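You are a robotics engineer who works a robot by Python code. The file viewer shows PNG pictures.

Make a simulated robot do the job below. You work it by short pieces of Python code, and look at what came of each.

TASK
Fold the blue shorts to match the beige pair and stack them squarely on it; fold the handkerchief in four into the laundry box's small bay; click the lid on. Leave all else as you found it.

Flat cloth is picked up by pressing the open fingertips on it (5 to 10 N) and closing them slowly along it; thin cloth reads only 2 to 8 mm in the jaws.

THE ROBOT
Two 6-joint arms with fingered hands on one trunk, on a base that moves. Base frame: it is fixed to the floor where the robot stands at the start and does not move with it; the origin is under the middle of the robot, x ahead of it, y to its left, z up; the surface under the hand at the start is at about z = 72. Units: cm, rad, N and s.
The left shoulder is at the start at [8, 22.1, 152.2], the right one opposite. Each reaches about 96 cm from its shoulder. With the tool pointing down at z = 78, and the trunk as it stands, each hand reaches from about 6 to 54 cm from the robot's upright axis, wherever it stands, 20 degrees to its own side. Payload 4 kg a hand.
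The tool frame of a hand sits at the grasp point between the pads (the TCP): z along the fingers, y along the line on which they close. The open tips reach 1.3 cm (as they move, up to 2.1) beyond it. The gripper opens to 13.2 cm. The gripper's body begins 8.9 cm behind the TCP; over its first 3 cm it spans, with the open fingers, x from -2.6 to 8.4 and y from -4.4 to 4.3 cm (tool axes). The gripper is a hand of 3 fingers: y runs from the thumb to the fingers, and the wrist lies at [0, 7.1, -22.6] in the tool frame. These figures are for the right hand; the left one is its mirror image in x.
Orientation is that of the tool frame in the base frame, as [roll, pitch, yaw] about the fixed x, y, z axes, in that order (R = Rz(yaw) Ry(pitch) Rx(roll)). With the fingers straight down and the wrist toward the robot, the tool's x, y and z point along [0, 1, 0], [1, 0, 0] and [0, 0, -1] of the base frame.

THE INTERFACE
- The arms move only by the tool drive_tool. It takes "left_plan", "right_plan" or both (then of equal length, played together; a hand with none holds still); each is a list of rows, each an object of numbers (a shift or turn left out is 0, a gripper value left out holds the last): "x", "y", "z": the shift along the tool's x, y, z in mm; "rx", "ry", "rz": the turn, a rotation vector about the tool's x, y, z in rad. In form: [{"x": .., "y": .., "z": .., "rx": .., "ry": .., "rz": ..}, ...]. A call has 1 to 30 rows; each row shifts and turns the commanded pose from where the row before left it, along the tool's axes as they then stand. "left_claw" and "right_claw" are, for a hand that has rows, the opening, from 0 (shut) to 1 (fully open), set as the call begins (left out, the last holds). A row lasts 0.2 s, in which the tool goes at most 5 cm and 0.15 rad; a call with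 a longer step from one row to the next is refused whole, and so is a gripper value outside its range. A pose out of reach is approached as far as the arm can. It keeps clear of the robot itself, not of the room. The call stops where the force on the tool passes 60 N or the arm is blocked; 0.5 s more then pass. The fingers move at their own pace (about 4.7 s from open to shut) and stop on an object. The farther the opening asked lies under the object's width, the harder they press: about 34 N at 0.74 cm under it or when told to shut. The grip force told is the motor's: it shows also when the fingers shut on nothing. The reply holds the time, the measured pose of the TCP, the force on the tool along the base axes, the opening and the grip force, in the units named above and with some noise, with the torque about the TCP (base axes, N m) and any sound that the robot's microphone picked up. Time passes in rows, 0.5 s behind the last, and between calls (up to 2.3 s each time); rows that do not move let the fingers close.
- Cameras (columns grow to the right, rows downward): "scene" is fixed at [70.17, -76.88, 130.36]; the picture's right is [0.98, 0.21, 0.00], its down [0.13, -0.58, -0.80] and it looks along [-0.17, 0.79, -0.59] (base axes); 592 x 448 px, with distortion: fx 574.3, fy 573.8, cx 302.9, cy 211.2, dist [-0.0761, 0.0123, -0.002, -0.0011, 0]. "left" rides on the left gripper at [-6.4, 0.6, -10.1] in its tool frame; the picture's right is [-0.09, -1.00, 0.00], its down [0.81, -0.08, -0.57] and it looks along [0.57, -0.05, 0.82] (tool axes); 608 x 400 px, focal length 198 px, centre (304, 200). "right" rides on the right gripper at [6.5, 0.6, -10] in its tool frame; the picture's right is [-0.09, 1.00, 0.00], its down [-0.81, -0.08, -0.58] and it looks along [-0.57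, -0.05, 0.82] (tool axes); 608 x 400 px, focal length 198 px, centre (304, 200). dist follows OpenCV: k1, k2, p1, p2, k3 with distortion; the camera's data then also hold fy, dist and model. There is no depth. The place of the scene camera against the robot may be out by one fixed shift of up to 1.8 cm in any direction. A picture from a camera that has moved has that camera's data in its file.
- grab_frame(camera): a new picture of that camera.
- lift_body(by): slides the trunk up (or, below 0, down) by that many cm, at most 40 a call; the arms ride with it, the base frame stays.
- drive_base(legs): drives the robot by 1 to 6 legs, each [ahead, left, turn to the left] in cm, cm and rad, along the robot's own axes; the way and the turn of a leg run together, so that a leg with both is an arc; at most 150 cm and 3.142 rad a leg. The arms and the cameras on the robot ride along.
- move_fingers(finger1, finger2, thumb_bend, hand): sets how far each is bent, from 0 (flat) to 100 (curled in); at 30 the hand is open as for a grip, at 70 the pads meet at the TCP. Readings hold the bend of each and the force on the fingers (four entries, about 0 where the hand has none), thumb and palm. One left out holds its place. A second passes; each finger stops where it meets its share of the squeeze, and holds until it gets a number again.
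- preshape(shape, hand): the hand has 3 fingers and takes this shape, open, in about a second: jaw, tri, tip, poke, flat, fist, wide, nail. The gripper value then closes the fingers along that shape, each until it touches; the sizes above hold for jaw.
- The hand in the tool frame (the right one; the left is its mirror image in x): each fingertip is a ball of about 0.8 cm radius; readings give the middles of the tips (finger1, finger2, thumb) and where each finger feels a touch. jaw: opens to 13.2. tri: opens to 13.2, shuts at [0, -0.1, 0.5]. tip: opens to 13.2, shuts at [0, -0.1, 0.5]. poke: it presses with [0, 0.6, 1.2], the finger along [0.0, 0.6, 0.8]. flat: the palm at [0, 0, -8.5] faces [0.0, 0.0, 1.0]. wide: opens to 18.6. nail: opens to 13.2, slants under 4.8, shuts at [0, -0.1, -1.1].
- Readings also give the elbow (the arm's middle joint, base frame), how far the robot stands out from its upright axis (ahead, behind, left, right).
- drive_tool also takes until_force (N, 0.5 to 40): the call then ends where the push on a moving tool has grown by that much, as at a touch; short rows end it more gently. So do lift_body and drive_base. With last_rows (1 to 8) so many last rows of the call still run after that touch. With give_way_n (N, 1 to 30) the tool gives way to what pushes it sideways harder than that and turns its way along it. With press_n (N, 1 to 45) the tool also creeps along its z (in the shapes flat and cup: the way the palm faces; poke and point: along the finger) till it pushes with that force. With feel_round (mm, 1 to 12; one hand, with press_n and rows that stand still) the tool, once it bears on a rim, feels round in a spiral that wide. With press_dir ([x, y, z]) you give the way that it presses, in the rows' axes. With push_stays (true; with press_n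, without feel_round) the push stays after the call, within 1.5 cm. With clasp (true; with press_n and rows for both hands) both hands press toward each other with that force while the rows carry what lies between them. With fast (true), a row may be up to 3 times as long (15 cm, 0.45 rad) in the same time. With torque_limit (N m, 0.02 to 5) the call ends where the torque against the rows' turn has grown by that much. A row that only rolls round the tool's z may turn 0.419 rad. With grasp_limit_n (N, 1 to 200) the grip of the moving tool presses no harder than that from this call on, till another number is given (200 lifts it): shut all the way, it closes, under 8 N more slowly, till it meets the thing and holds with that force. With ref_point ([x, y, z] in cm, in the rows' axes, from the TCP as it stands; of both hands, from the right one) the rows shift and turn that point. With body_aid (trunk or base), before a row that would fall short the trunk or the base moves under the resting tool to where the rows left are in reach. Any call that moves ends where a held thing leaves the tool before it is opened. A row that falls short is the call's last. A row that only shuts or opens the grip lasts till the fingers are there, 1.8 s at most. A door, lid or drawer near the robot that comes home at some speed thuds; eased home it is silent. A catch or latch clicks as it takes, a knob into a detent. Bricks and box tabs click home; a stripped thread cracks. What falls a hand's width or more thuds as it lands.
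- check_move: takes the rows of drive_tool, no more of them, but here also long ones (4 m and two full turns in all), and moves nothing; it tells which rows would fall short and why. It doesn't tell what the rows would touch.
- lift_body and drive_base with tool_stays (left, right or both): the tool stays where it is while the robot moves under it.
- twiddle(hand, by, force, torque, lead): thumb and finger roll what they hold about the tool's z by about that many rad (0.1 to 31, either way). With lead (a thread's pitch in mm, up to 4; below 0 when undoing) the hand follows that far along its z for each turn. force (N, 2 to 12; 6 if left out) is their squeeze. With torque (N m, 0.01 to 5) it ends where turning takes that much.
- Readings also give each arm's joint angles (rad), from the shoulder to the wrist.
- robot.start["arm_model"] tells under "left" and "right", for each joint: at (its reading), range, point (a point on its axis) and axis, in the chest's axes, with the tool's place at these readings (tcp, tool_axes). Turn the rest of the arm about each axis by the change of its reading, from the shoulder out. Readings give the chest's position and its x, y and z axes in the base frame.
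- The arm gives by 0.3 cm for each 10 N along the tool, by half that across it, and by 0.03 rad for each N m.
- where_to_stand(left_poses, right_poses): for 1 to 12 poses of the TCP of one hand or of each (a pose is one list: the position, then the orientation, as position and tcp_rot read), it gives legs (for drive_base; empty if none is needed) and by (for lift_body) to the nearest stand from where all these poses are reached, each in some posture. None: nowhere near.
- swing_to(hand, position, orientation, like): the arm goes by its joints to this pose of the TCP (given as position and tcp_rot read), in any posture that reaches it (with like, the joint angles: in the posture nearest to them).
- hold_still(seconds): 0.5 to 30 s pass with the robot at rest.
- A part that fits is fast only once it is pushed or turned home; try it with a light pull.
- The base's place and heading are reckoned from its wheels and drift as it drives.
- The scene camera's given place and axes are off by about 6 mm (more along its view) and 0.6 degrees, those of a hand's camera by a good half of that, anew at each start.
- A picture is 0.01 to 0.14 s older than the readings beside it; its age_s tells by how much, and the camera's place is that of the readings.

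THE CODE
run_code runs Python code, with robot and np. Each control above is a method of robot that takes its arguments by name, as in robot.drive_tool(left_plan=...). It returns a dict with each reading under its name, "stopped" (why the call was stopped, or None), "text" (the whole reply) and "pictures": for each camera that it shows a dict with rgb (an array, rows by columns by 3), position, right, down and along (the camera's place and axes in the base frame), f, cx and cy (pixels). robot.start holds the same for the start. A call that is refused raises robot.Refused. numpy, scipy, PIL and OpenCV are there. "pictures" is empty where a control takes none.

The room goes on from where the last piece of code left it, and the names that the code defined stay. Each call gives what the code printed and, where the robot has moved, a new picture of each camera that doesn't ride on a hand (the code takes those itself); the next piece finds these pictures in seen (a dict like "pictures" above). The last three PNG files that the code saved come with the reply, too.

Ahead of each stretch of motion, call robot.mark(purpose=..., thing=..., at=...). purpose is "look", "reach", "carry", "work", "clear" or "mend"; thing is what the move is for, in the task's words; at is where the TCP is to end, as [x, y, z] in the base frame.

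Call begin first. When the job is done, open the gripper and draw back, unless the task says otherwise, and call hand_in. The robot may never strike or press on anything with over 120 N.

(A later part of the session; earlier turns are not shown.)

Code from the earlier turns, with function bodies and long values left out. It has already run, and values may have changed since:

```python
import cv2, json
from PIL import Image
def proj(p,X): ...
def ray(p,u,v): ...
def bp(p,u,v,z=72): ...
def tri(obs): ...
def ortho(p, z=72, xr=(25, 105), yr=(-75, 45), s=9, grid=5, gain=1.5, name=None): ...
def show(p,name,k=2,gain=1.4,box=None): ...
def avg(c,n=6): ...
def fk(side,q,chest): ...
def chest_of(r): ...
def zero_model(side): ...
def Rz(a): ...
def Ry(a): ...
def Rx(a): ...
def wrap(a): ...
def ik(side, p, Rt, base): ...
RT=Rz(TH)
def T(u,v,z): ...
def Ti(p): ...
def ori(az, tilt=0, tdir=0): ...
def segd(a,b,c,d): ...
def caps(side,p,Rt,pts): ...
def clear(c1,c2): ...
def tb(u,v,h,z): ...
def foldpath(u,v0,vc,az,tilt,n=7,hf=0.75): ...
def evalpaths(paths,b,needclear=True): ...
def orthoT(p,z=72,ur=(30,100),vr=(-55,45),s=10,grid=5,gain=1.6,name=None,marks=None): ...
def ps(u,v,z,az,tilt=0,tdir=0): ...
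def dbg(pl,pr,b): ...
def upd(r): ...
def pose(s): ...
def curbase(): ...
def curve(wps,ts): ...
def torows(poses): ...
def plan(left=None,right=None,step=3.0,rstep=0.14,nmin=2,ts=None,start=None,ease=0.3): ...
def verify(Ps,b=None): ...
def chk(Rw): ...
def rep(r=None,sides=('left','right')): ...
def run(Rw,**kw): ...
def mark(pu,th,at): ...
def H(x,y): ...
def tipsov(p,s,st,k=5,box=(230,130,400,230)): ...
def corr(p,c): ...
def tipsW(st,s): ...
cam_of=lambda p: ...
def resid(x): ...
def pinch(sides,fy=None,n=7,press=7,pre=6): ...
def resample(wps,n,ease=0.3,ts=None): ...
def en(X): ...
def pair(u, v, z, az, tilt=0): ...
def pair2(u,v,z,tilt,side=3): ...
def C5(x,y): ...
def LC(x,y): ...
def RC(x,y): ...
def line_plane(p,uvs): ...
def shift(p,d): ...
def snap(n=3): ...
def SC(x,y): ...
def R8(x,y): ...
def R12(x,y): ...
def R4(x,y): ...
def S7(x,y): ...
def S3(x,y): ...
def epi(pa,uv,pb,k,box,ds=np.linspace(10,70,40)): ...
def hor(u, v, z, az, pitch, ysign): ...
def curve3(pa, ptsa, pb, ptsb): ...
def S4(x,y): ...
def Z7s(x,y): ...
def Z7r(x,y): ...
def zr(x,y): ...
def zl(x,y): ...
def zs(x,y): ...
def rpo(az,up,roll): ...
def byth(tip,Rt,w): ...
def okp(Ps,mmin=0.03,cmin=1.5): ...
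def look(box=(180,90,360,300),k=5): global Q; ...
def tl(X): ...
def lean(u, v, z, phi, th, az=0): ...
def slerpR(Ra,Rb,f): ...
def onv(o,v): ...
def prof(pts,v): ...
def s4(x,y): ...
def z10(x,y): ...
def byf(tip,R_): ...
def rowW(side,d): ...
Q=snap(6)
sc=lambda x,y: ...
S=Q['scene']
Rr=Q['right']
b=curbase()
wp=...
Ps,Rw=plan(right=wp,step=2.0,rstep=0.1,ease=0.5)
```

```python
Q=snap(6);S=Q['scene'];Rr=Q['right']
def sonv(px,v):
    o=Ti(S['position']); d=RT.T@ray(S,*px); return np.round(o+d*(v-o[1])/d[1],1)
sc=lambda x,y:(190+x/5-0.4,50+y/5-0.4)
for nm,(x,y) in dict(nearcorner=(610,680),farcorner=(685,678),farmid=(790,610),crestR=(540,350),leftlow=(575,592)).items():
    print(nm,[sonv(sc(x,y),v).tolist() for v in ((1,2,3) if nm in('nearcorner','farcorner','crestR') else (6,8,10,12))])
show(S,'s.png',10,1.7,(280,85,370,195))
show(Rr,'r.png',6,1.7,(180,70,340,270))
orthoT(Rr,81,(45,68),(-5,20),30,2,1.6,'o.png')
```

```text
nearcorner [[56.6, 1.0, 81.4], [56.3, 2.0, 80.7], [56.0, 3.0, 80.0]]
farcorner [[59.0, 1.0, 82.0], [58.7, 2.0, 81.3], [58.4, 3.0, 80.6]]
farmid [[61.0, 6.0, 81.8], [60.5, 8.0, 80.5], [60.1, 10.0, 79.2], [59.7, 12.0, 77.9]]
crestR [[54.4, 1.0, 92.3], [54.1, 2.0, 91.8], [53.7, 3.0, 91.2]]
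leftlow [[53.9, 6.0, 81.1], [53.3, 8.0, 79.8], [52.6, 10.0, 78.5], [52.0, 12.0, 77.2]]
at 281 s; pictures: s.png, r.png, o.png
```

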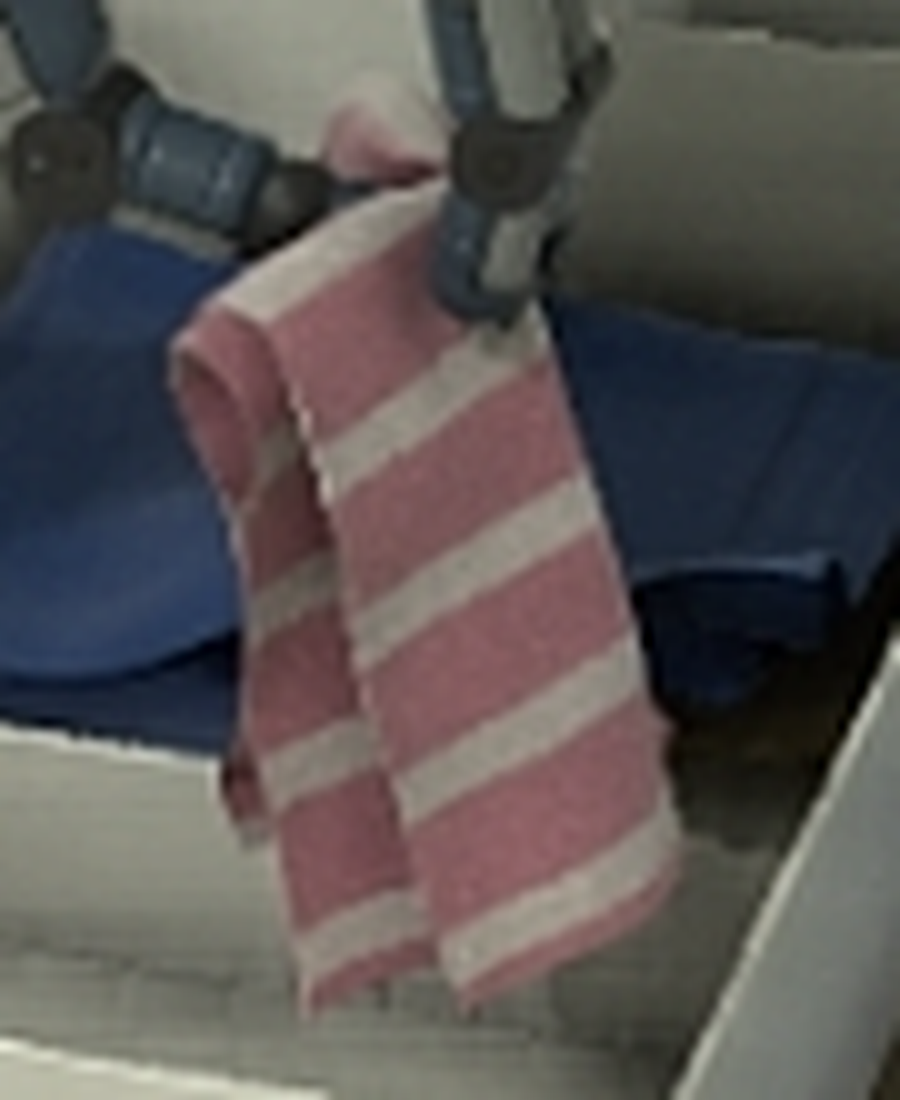

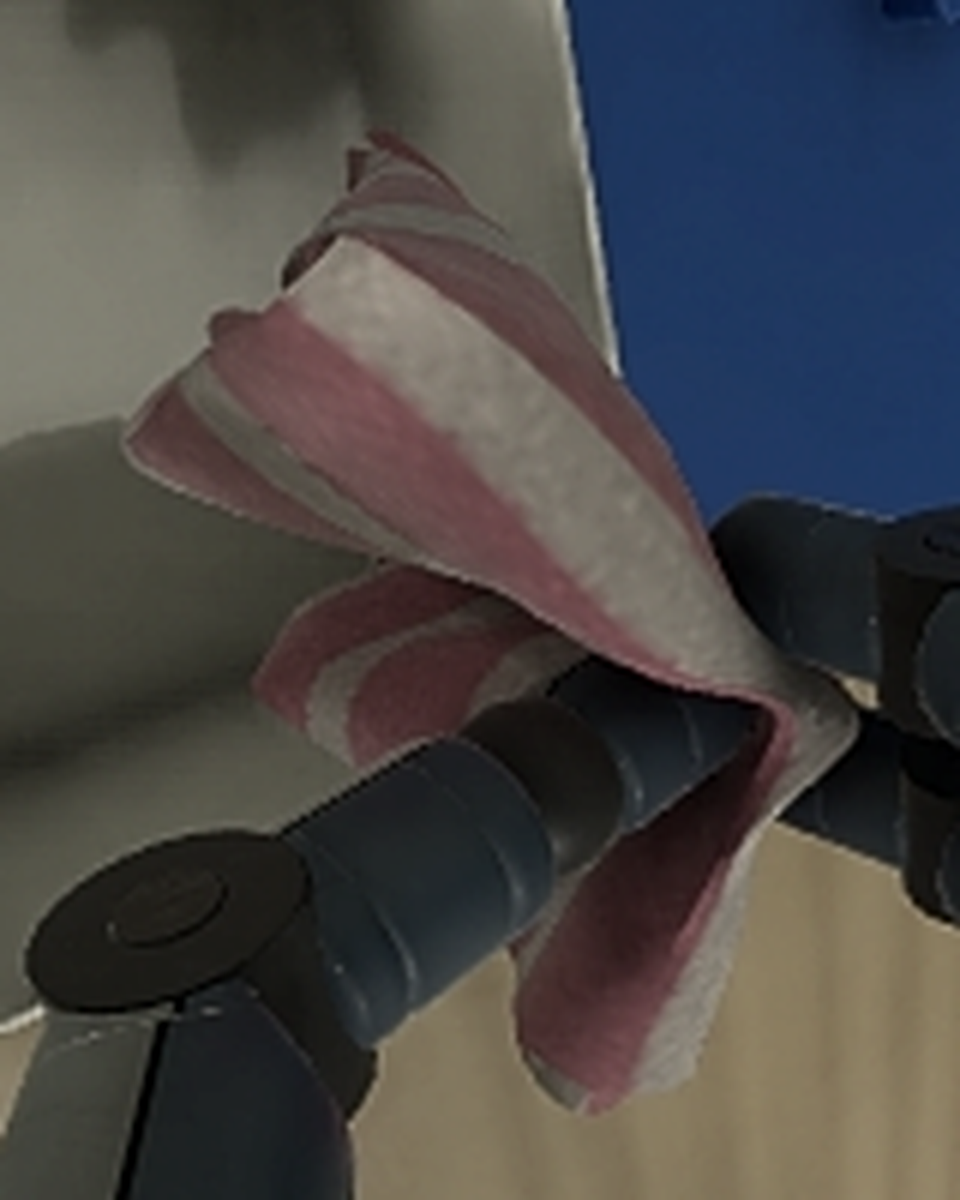

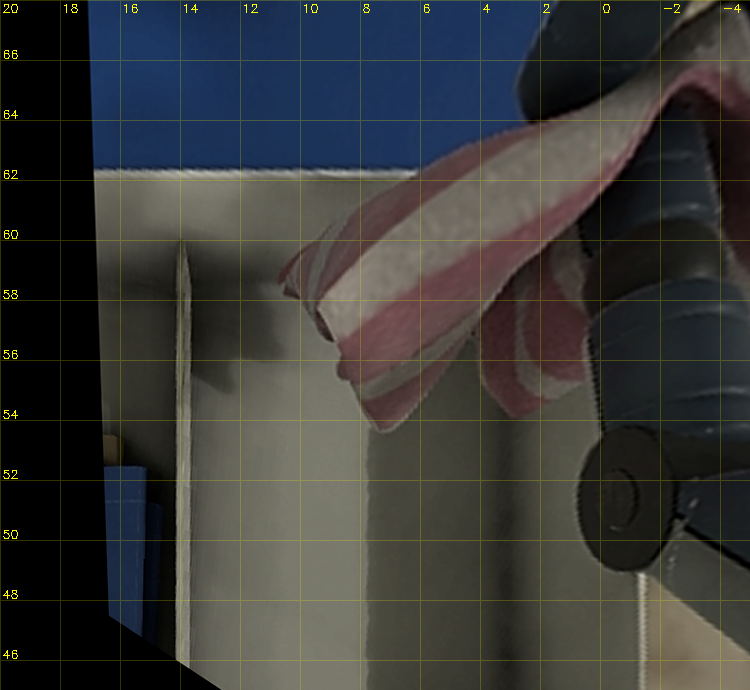

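```python
b=curbase()
dbg([pose('left')]*6,[lean(58,6.4,88,28,0,0),lean(59.3,6.5,84.5,20,0,0),lean(59.3,6.5,84.5,16,0,0),lean(54,6.5,80,18,0,0),lean(47.3,6.5,73.8,15,0,0),lean(47.3,6.5,73.8,10,0,0)],b)
wp=[lean(58,6.4,88.2,28,0,0),lean(59.2,6.5,84.7,19,0,0)]
Ps,Rw=plan(right=wp,step=1.2,rstep=0.06,ease=0.5); verify(Ps)
if okp(Ps):
    mark('carry','handkerchief',wp[-1][0])
    r=run(Rw); rep(r,('right',))
    Q=snap(5)
    show(Q['scene'],'s.png',7,1.6,(250,70,390,230)); show(Q['right'],'r.png',2,1.6); 
    orthoT(Q['right'],73,(45,68),(-5,20),30,2,1.8,'o.png')
```

```text
0 l [ 0.38 -0.03  1.96  0.05 -1.81 -0.33] m0.20 E[ 13.  19. 106.] r [-0.66  0.49  1.17  0.13 -1.83  0.66] m0.18 E[ 26. -14. 112.] cl 7.2
1 l [ 0.38 -0.03  1.96  0.05 -1.81 -0.33] m0.20 E[ 13.  19. 106.] r [-0.62  0.64  0.82  0.2  -1.75  0.6 ] m0.26 E[ 30. -12. 116.] cl 9.1
2 l [ 0.38 -0.03  1.96  0.05 -1.81 -0.33] m0.20 E[ 13.  19. 106.] r [-0.6   0.71  0.7   0.23 -1.76  0.58] m0.25 E[ 32. -12. 117.] cl 9.5
3 l [ 0.38 -0.03  1.96  0.05 -1.81 -0.33] m0.20 E[ 13.  19. 106.] r [-0.66  0.53  0.87  0.23 -1.72  0.64] m0.29 E[ 27. -13. 113.] cl 9.2
4 l [ 0.38 -0.03  1.96  0.05 -1.81 -0.33] m0.20 E[ 13.  19. 106.] r [-0.73  0.45  0.83  0.28 -1.61  0.67] m0.40 E[ 24. -14. 111.] cl 8.8
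5 l [ 0.38 -0.03  1.96  0.05 -1.81 -0.33] m0.20 E[ 13.  19. 106.] r [-0.7   0.52  0.69  0.32 -1.63  0.63] m0.33 E[ 26. -13. 113.] cl 8.9
rows 9 margin {'right': (0.17, 3, [-0.69, 0.43, 0.0, 1.3, 0.08, -1.84, 0.68])} clear 6.5
t 283.6 stopped: None []
right [59.21  6.52 84.73] w 0.03 g 33.7 F [0.7, 1.6, 0.1] tips [[59.7, 7.7, 84.4], [60.0, 5.4, 84.5], [58.6, 6.5, 84.3]] q [-0.616, 0.642, 0.0, 0.836, 0.209, -1.78, 0.602]
base [  2.1  -4.3 143.2] -1.4
at 284 s; pictures: scene, s.png, r.png, o.png
```

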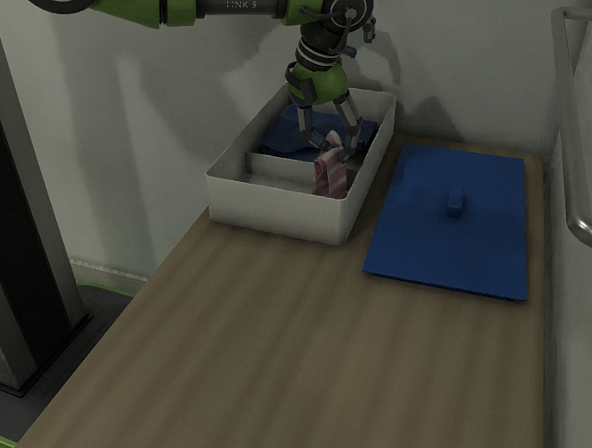

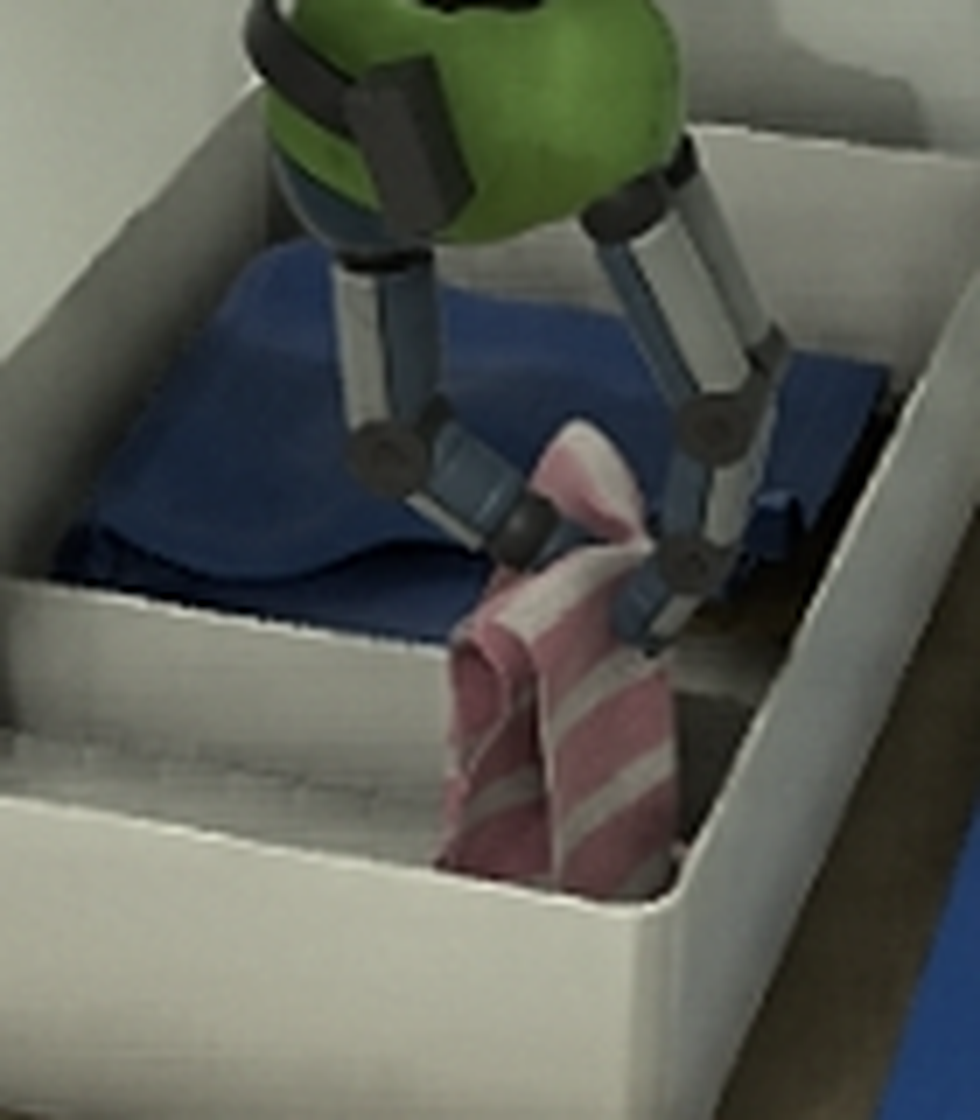

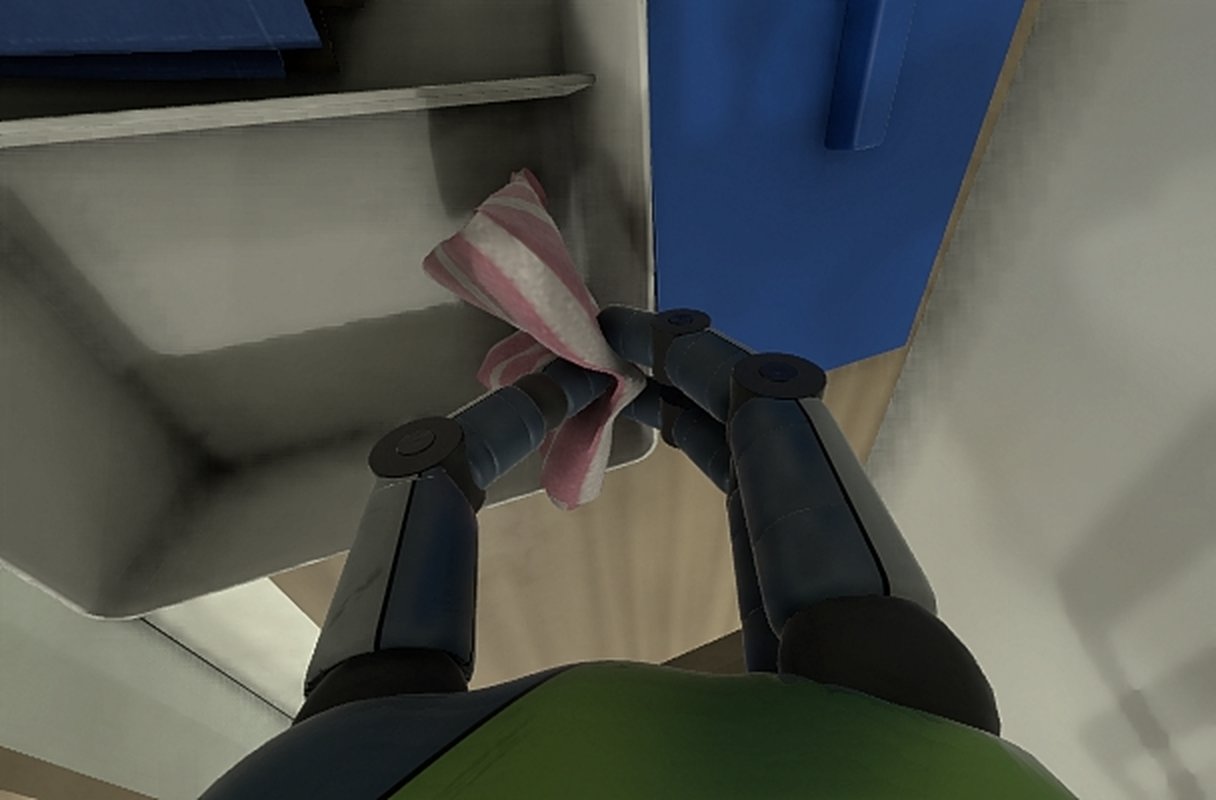

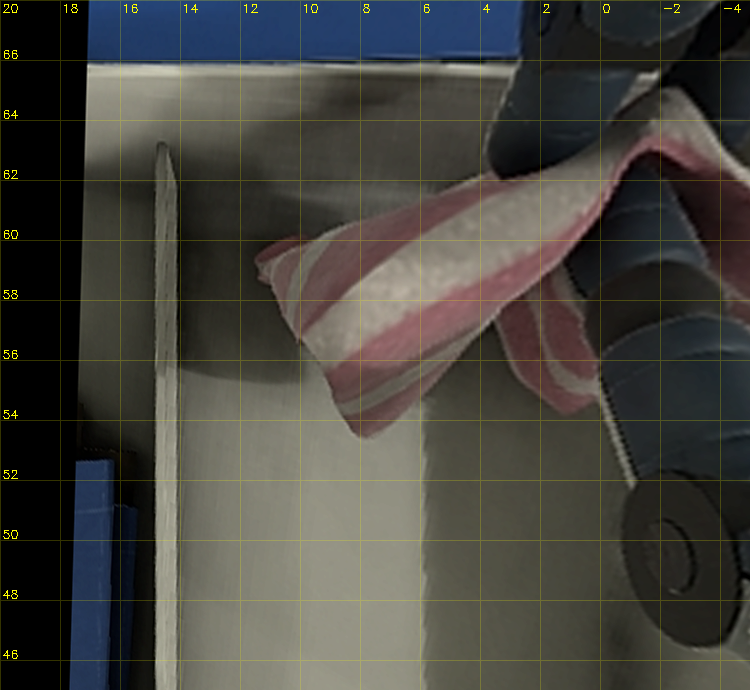

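```python
def epi(Pa,pa,Pb,box,k,name,zs,gain=1.7):
    im=np.clip(Pb['rgb'][box[1]:box[3],box[0]:box[2]].astype(float)*gain,0,255).astype(np.uint8)
    im=np.array(Image.fromarray(im).resize((im.shape[1]*k,im.shape[0]*k),Image.LANCZOS))
    cols=[(255,0,0),(0,255,0),(0,128,255),(255,255,0),(255,0,255)]
    for j,p in enumerate(pa):
        o=np.array(Pa['position']);d=ray(Pa,*p)
        for z in zs:
            X=o+d*(z-o[2])/d[2]; q=np.ravel(proj(Pb,X))
            c=(int((q[0]-box[0]+0.5)*k),int((q[1]-box[1]+0.5)*k))
            cv2.circle(im,c,3,cols[j],-1); cv2.putText(im,str(z),(c[0]+4,c[1]),0,0.4,cols[j],1)
        print(j,[np.round(Ti(o+d*(z-o[2])/d[2]),1).tolist() for z in zs[:3]])
    Image.fromarray(im).save(name)
z6=lambda x,y:(180+(x+0.5)/6-0.5,70+(y+0.5)/6-0.5)
epi(Rr,[z6(255,680),z6(125,440),z6(372,135),z6(590,1110),z6(345,240)],S,(280,85,370,195),10,'s.png',[79,80,81,82,84,86,88,90,92,94])
Q=snap(8)
show(Q['right'],'r.png',7,1.9,(190,70,340,270))
show(Q['left'],'l.png',2,1.5)
```

```text
0 [[54.5, 2.0, 79.0], [54.3, 2.5, 80.0], [54.2, 3.0, 81.0]]
1 [[54.0, 6.8, 79.0], [53.8, 7.1, 80.0], [53.7, 7.4, 81.0]]
2 [[59.4, 10.5, 79.0], [59.0, 10.6, 80.0], [58.6, 10.7, 81.0]]
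3 [[58.8, -14.2, 79.0], [58.5, -13.0, 80.0], [58.1, -11.7, 81.0]]
4 [[58.5, 9.0, 79.0], [58.1, 9.2, 80.0], [57.8, 9.4, 81.0]]
at 284 s; pictures: s.png, r.png, l.png
```

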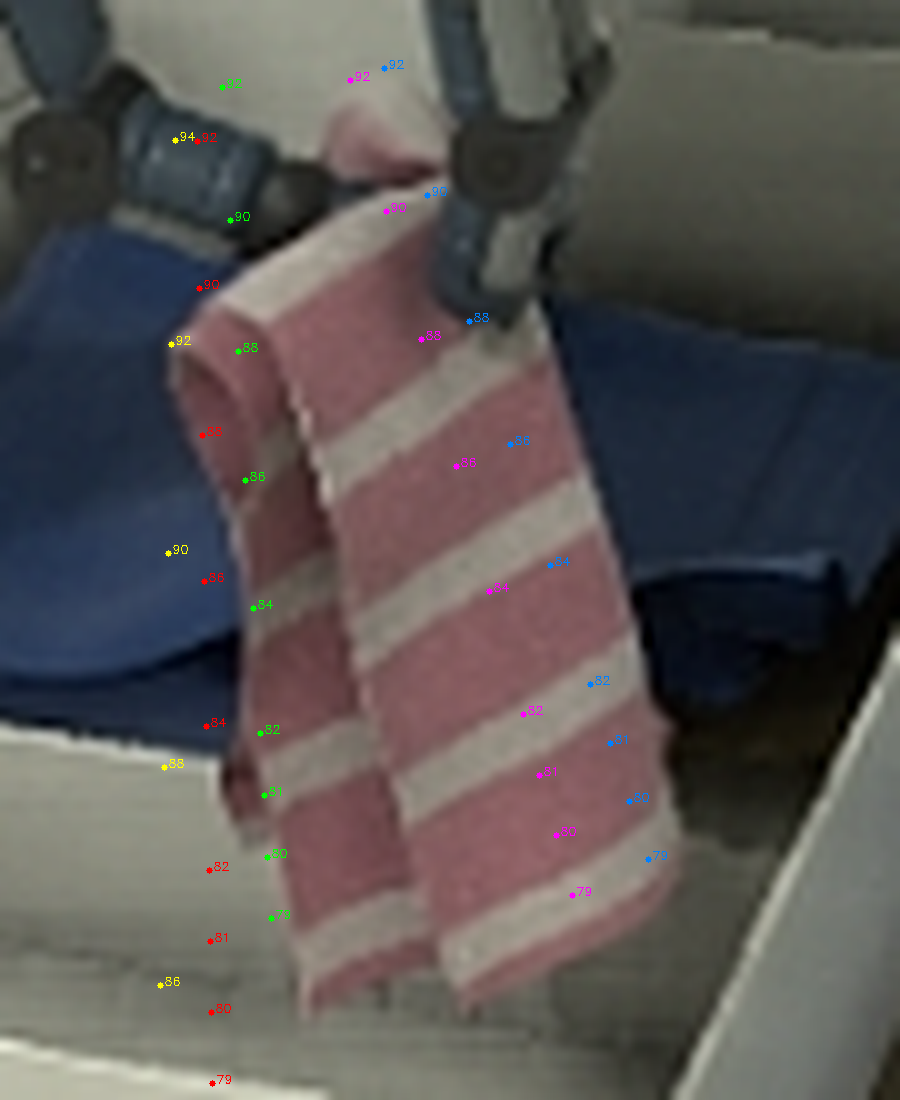

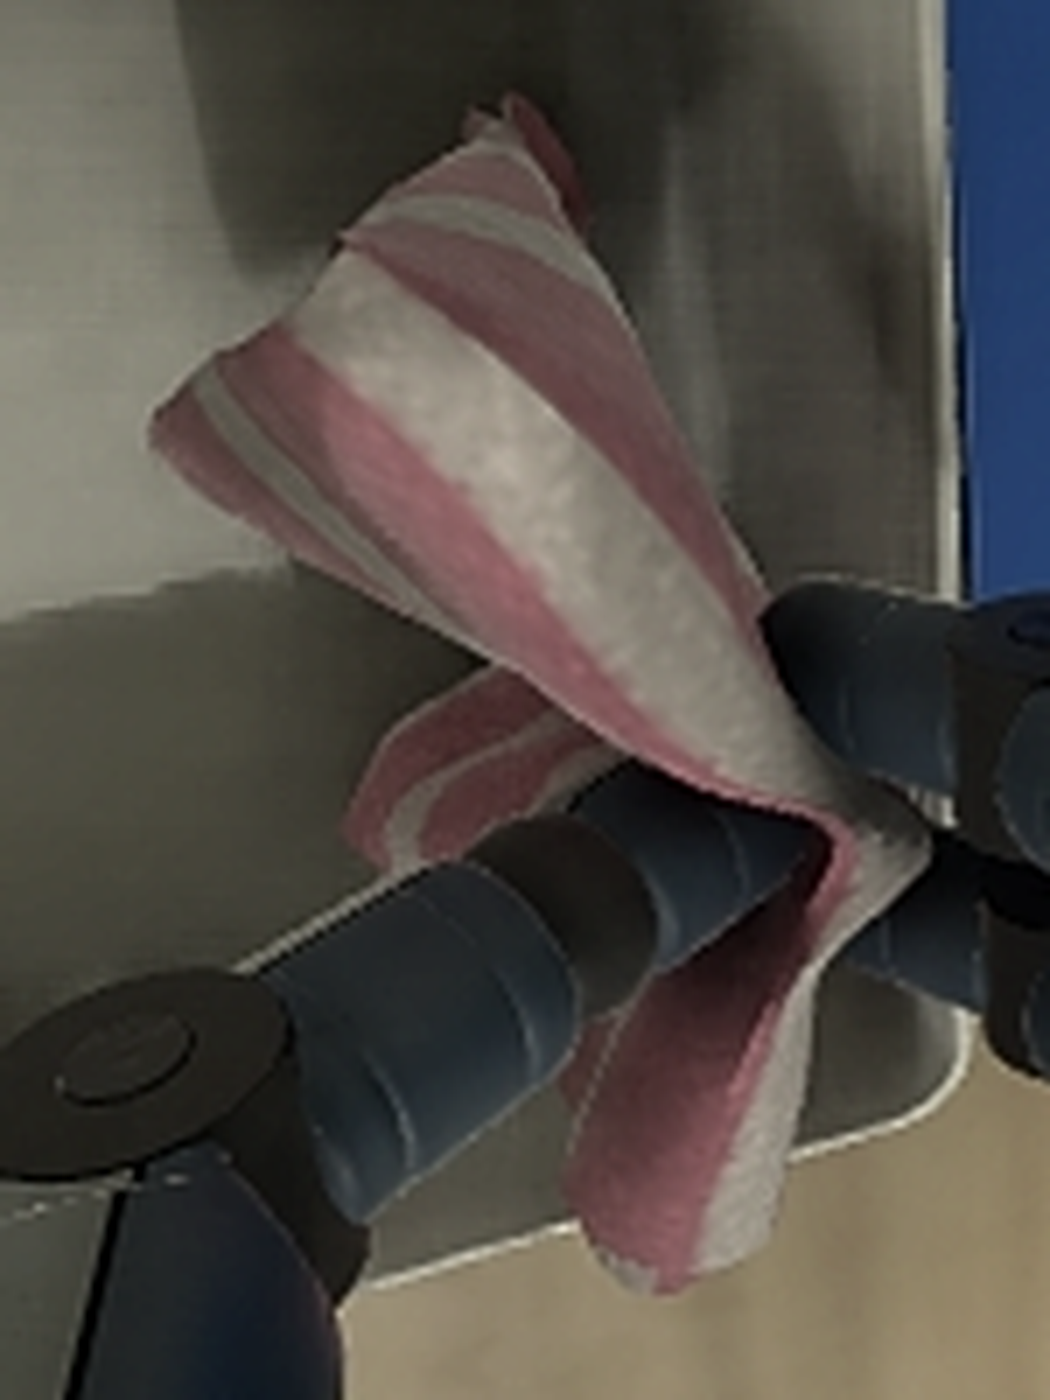

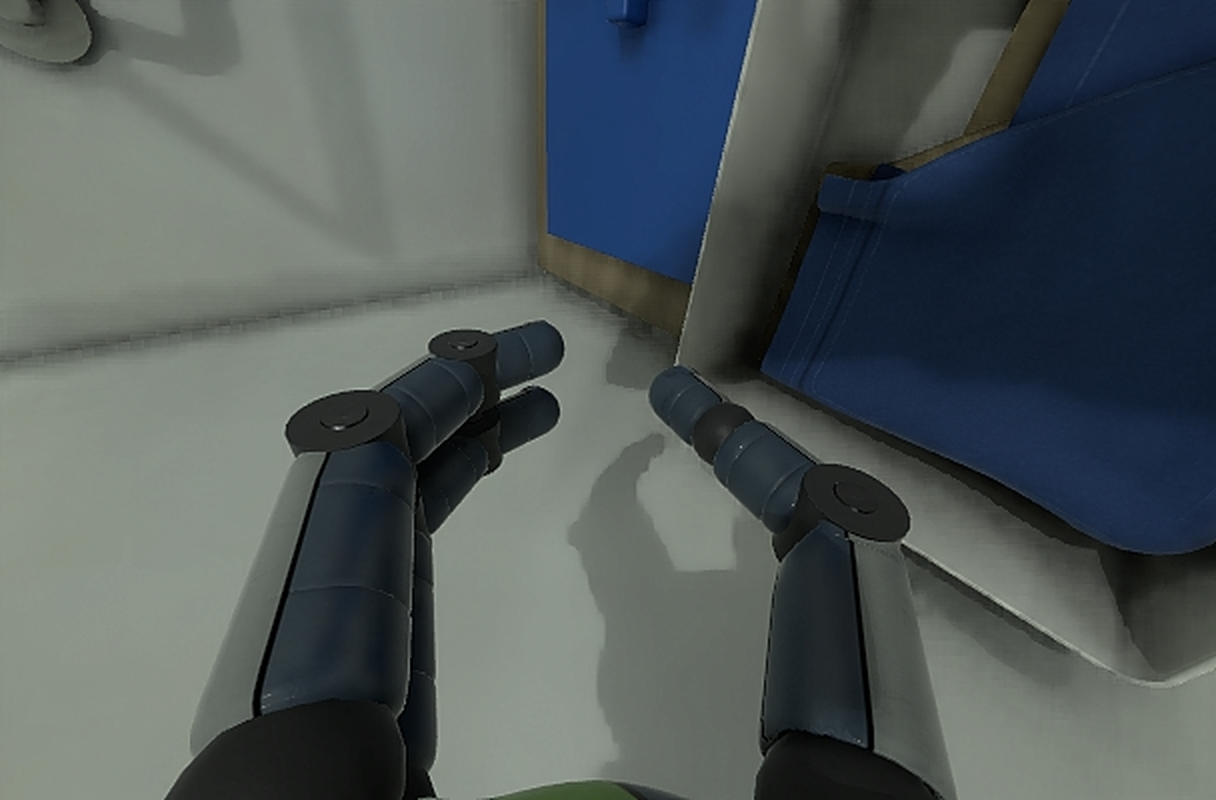

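```python
print([ (np.round(j['range'],2).tolist()) for j in robot.start['arm_model']['right']['joints']] if 'joints' in robot.start['arm_model']['right'] else robot.start['arm_model']['right'].keys())
b=curbase()
for sg in (1,-1):
    print(sg)
    wp=[ps(57,6.8,87,sg*40,24,180),ps(55.5,6.8,88,sg*90,22,180),ps(56,6.8,87.5,sg*135,18,180),ps(57.5,6.8,86,sg*180,16,180),ps(59,7,84.3,sg*180,16,180),ps(50,7,74,sg*180,18,180),ps(48,7,74,sg*180,10,180)]
    dbg([pose('left')]*len(wp),wp,b)
```

```text
dict_keys(['at', 'range', 'point', 'axis', 'slides', 'tcp', 'tool_axes'])
1
0 l [ 0.38 -0.03  1.96  0.05 -1.81 -0.33] m0.20 E[ 13.  19. 106.] r [-0.74  0.57  0.99 -0.24 -1.95  0.07] m0.06 E[ 27. -11. 114.] cl 6.5
1 l [ 0.38 -0.03  1.96  0.05 -1.81 -0.33] m0.20 E[ 13.  19. 106.] r [-0.84  0.49  1.1  -0.74 -1.86 -0.73] m0.15 E[ 24. -11. 112.] cl 3.0
2 l [ 0.38 -0.03  1.96  0.05 -1.81 -0.33] m0.20 E[ 13.  19. 106.] r [-0.85  0.38  1.22 -0.93 -1.48 -1.41] m0.53 E[ 21. -14. 110.] cl 4.5
3 l [ 0.38 -0.03  1.96  0.05 -1.81 -0.33] m0.20 E[ 13.  19. 106.] r [-0.78  0.28  1.32 -0.78 -0.95 -2.13] m0.87 E[ 20. -17. 108.] cl 8.7
4 l [ 0.38 -0.03  1.96  0.05 -1.81 -0.33] m0.20 E[ 13.  19. 106.] r [-0.76  0.33  1.21 -0.81 -0.89 -2.09] m0.85 E[ 21. -16. 109.] cl 8.0
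5 l [ 0.38 -0.03  1.96  0.05 -1.81 -0.33] m0.20 E[ 13.  19. 106.] r [-0.92  0.21  1.04 -1.1  -0.84 -1.64] m0.68 E[ 17. -17. 107.] cl 13.3
6 l [ 0.38 -0.03  1.96  0.05 -1.81 -0.33] m0.20 E[ 13.  19. 106.] r [-0.9   0.21  1.1  -0.87 -0.88 -1.83] m0.74 E[ 17. -18. 107.] cl 12.3
-1
0 l [ 0.38 -0.03  1.96  0.05 -1.81 -0.33] m0.20 E[ 13.  19. 106.] r [-0.61  0.39  1.28  0.43 -1.55  1.21] m0.46 E[ 24. -17. 110.] cl 9.9
1 l [ 0.38 -0.03  1.96  0.05 -1.81 -0.33] m0.20 E[ 13.  19. 106.] r [-0.63  0.21  1.51  0.43 -1.06  1.95] m0.95 E[ 19. -20. 107.] cl 9.8
2 l [ 0.38 -0.03  1.96  0.05 -1.81 -0.33] m0.20 E[ 13.  19. 106.] r [-0.7   0.18  1.5  -0.1  -0.75  2.99] m0.01 E[ 18. -20. 107.] cl 10.0
3 l [ 0.38 -0.03  1.96  0.05 -1.81 -0.33] m0.20 E[ 13.  19. 106.] r [-0.78  0.28  1.32 -0.78 -0.95 -2.13] m0.87 E[ 20. -17. 108.] cl 8.7
4 l [ 0.38 -0.03  1.96  0.05 -1.81 -0.33] m0.20 E[ 13.  19. 106.] r [-0.76  0.33  1.21 -0.81 -0.89 -2.09] m0.85 E[ 21. -16. 109.] cl 8.0
5 l [ 0.38 -0.03  1.96  0.05 -1.81 -0.33] m0.20 E[ 13.  19. 106.] r [-0.92  0.21  1.04 -1.1  -0.84 -1.64] m0.68 E[ 17. -17. 107.] cl 13.3
6 l [ 0.38 -0.03  1.96  0.05 -1.81 -0.33] m0.20 E[ 13.  19. 106.] r [-0.9   0.21  1.1  -0.87 -0.88 -1.83] m0.74 E[ 17. -18. 107.] cl 12.3
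at 284 s; pictures: none, as the robot has not moved
```

```python
wp=[ps(57,6.7,86.3,35,23,180),ps(55.7,6.8,87,90,19,180),ps(56,6.9,86.6,140,15,180),ps(57.8,7.1,85,180,14,180)]
Ps,Rw=plan(right=wp,step=1.2,rstep=0.135,ease=0.35); verify(Ps)
chk(Rw)
if okp(Ps):
    mark('carry','handkerchief',wp[-1][0])
    r=run(Rw); rep(r,('right',))
    Q=snap(5)
    show(Q['scene'],'s.png',7,1.6,(250,70,390,230)); show(Q['right'],'r.png',2,1.6); 
    orthoT(Q['right'],73.5,(45,68),(-5,20),30,2,1.8,'o.png')
```

```text
rows 27 margin {'right': (0.05, 9, [-0.76, 0.57, 0.0, 0.97, -0.38, -1.95, -0.18])} clear 2.7
every row is in reach
right fingertips at the last pose, as now bent (base frame): [[57.8, 0.2, 84.4], [57.9, 2.6, 84.4], [58.9, 1.3, 85.0]]
t 290.0 stopped: None []
right [57.87  7.1  85.04] w 0.0 g 34.1 F [0.9, 0.2, 0.9] tips [[57.6, 5.9, 84.5], [57.4, 8.2, 84.4], [58.6, 7.1, 85.0]] q [-0.775, 0.312, 0.0, 1.269, -0.752, -0.944, -2.138]
base [  2.   -4.3 143.2] -1.4
at 290 s; pictures: scene, s.png, r.png, o.png
```

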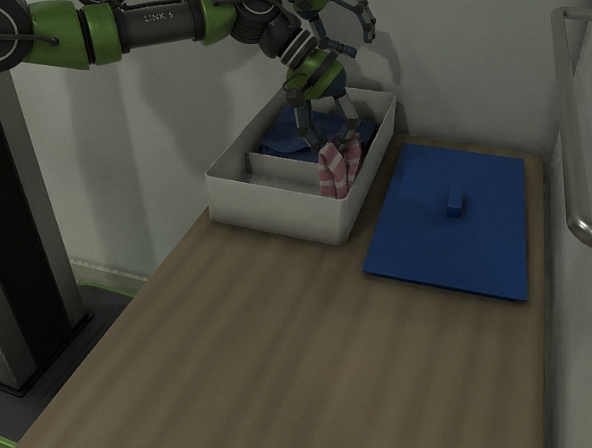

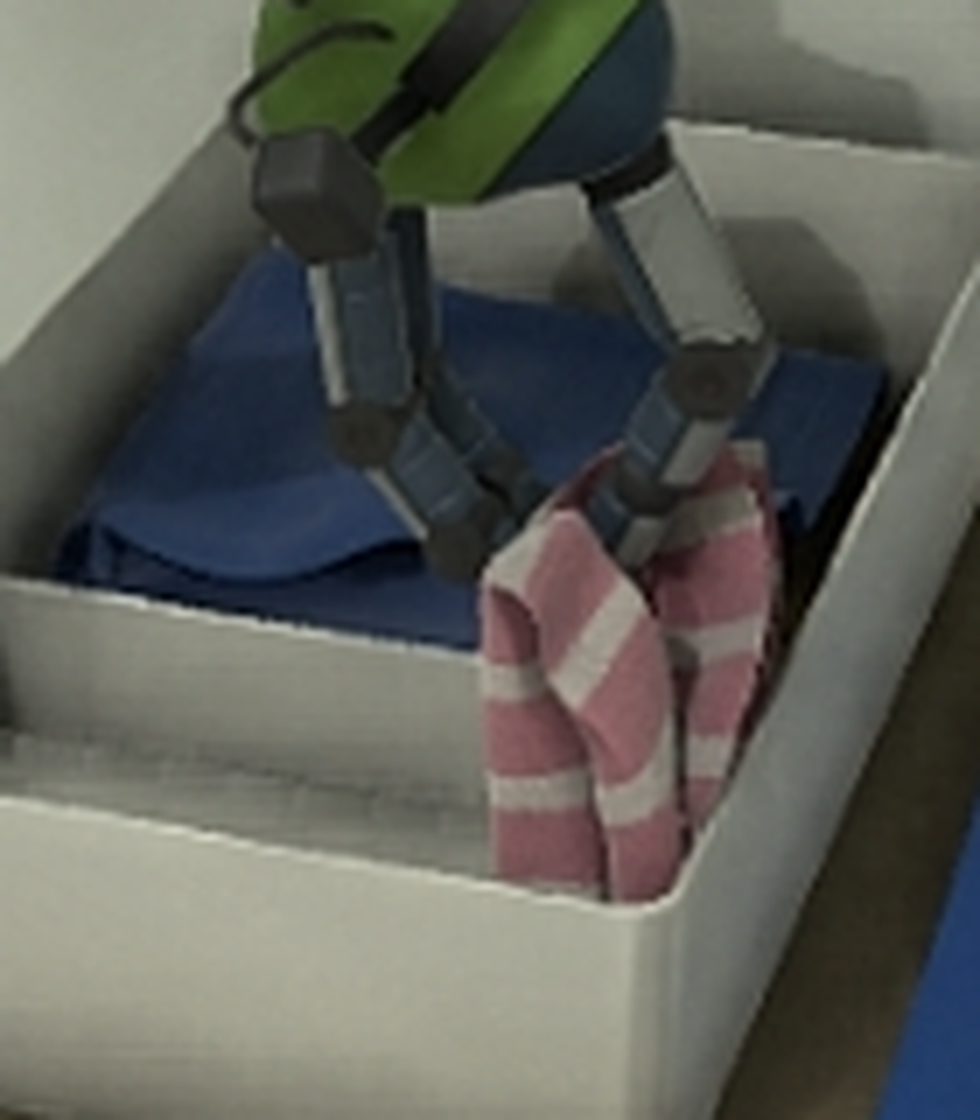

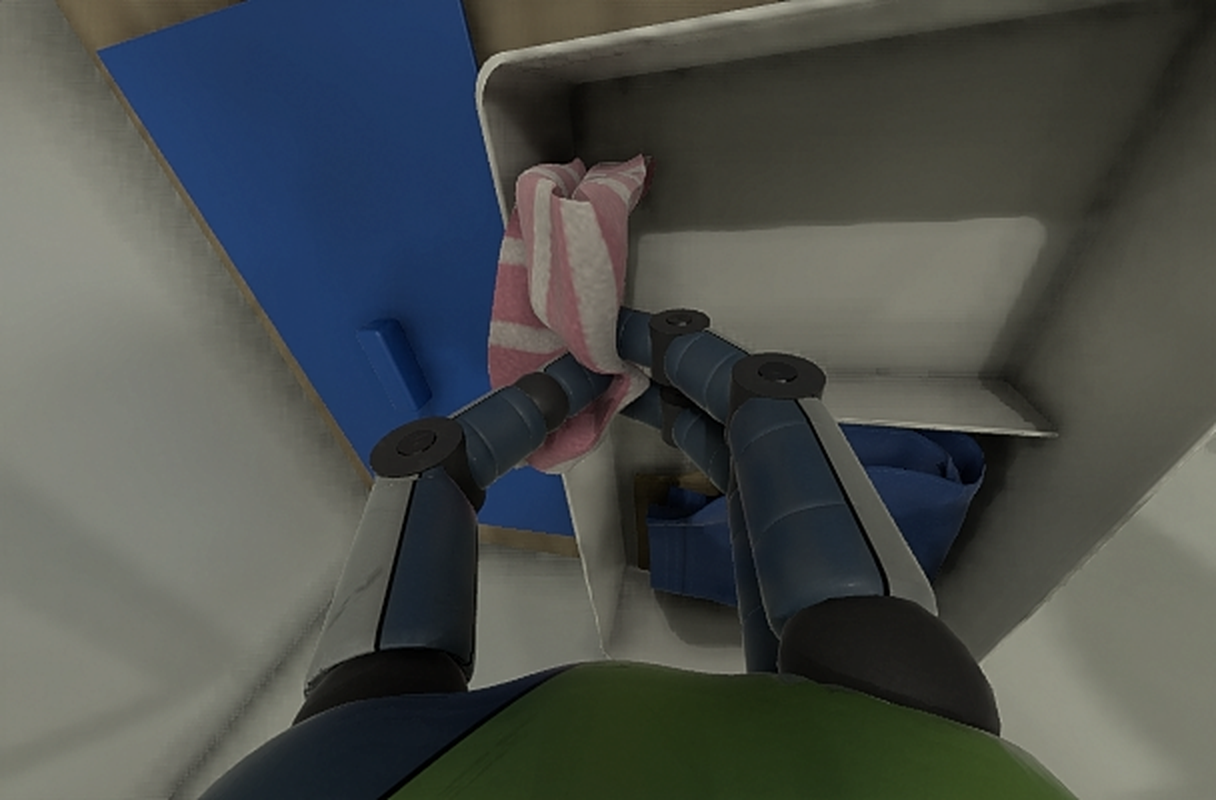

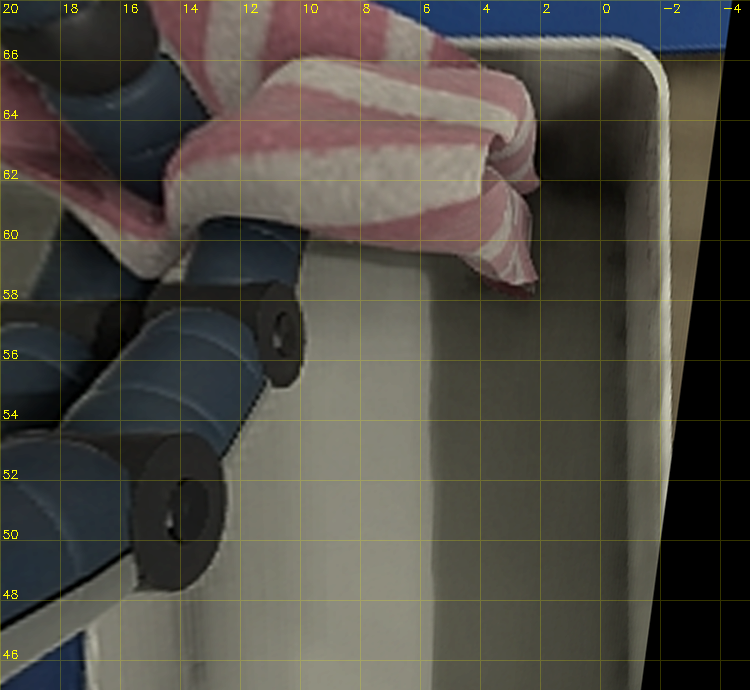

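```python
wp=[ps(58.5,7.1,83.7,180,14,180),ps(56.3,7.1,82.3,180,16,178),ps(53.3,7.05,79.7,180,18,174),ps(50.5,7.0,76.8,180,20,170),ps(48.6,7.0,74.7,180,21,168)]
Ps,Rw=plan(right=wp,step=0.9,rstep=0.06,ease=0.3); verify(Ps)
if okp(Ps):
    mark('carry','handkerchief',wp[-1][0])
    r=run(Rw); rep(r,('right',))
    Q=snap(5)
    show(Q['scene'],'s.png',6,1.6,(200,70,390,240)); show(Q['right'],'r.png',2,1.8); 
    orthoT(Q['right'],73,(40,66),(-5,20),30,2,1.8,'o.png')
```

```text
rows 21 margin {'right': (0.68, 21, [-0.98, 0.21, 0.0, 1.04, -1.16, -0.94, -1.63])} clear 7.9
t 294.6 stopped: None []
right [48.56  6.95 74.67] w 0.0 g 33.9 F [1.4, 2.2, -0.4] tips [[48.3, 5.7, 74.2], [48.2, 8.0, 73.9], [49.3, 7.0, 74.7]] q [-0.984, 0.209, 0.0, 1.051, -1.161, -0.942, -1.63]
base [  2.   -4.3 143.2] -1.4
at 295 s; pictures: scene, s.png, r.png, o.png
```

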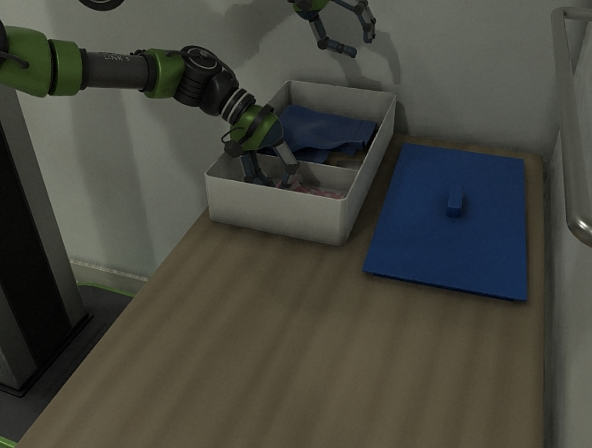

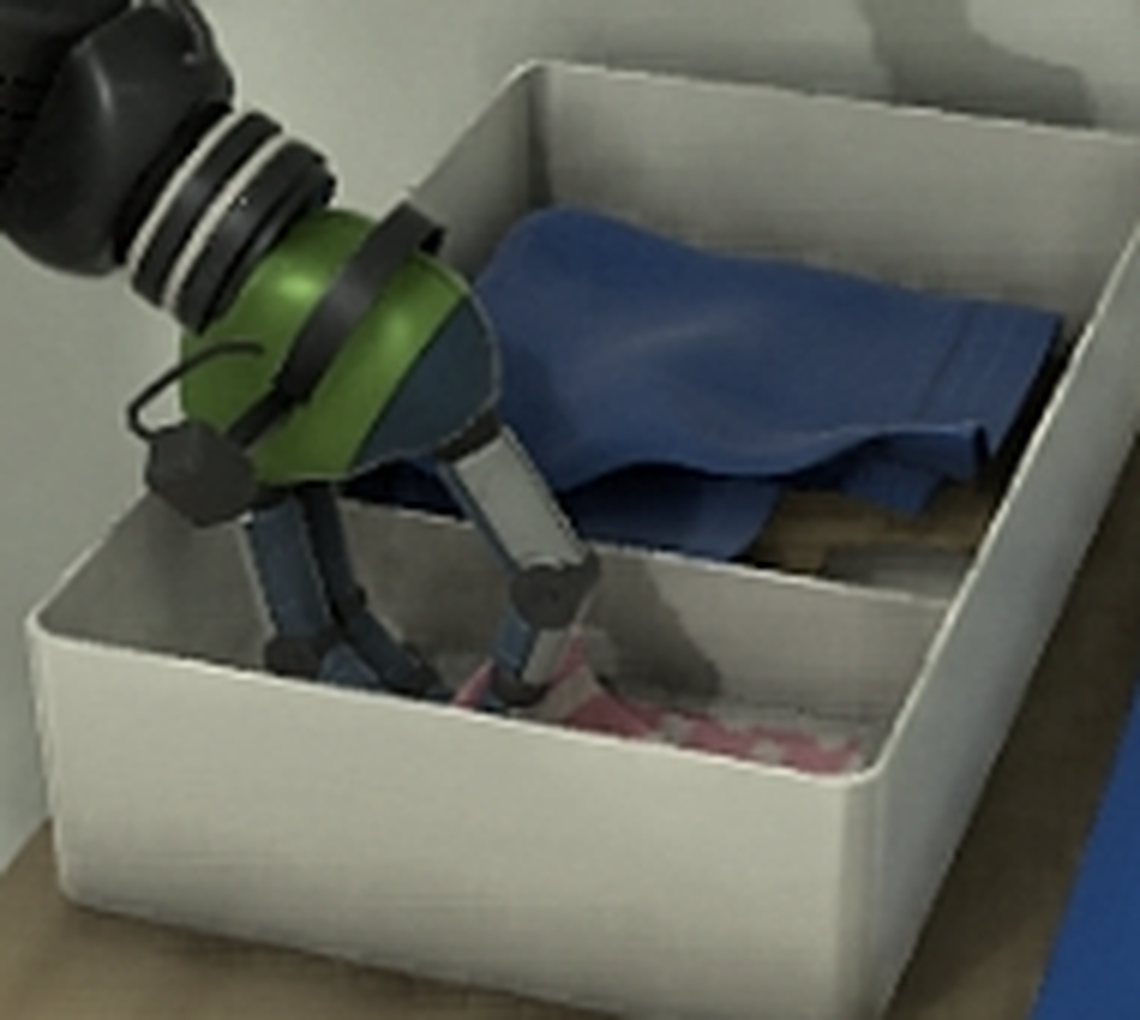

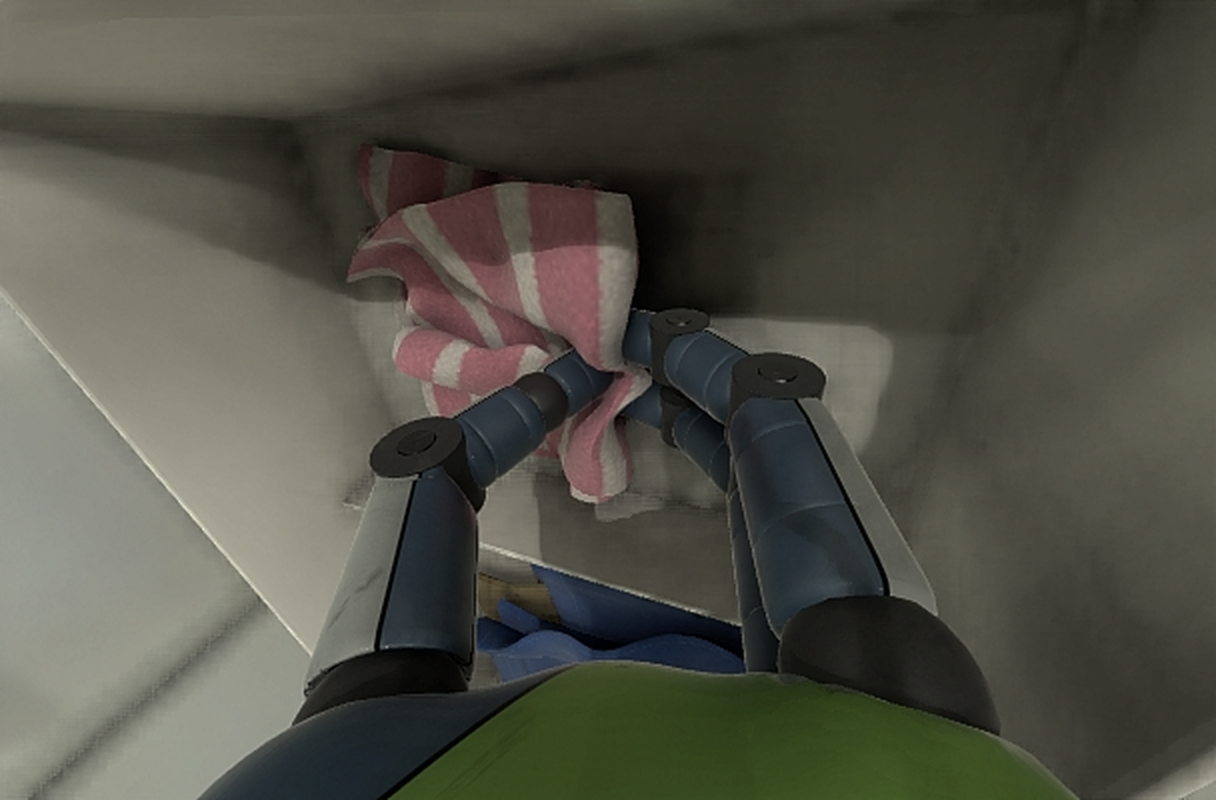

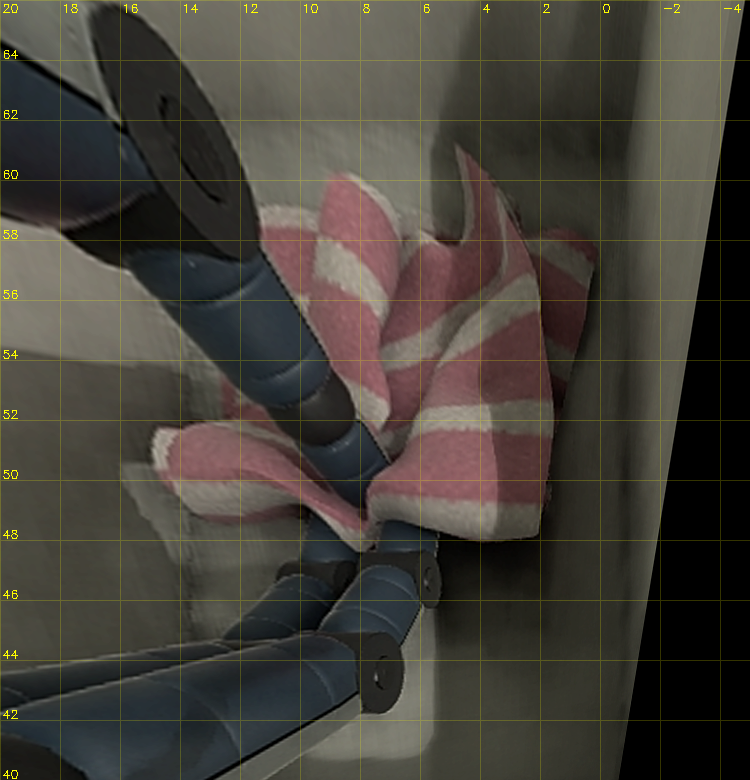

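```python
mark('clear','handkerchief',T(49.5,6.5,84))
rows=[rowW('right',(-0.1,0,0.1))]*5
r=upd(robot.drive_tool(right_plan=rows,right_claw=0.2)); rep(r,('right',))
Q=snap(3); show(Q['right'],'r0.png',2,1.8)
```

```text
t 295.8 stopped: None []
right [48.06  6.97 75.15] w 2.67 g 0.0 F [1.5, 2.4, -0.6] tips [[46.3, 5.7, 74.0], [46.2, 8.1, 73.8], [50.3, 7.0, 75.6]] q [-0.993, 0.194, 0.0, 1.087, -1.147, -0.958, -1.649]
base [  2.   -4.3 143.2] -1.4
at 296 s; pictures: scene, r0.png
```

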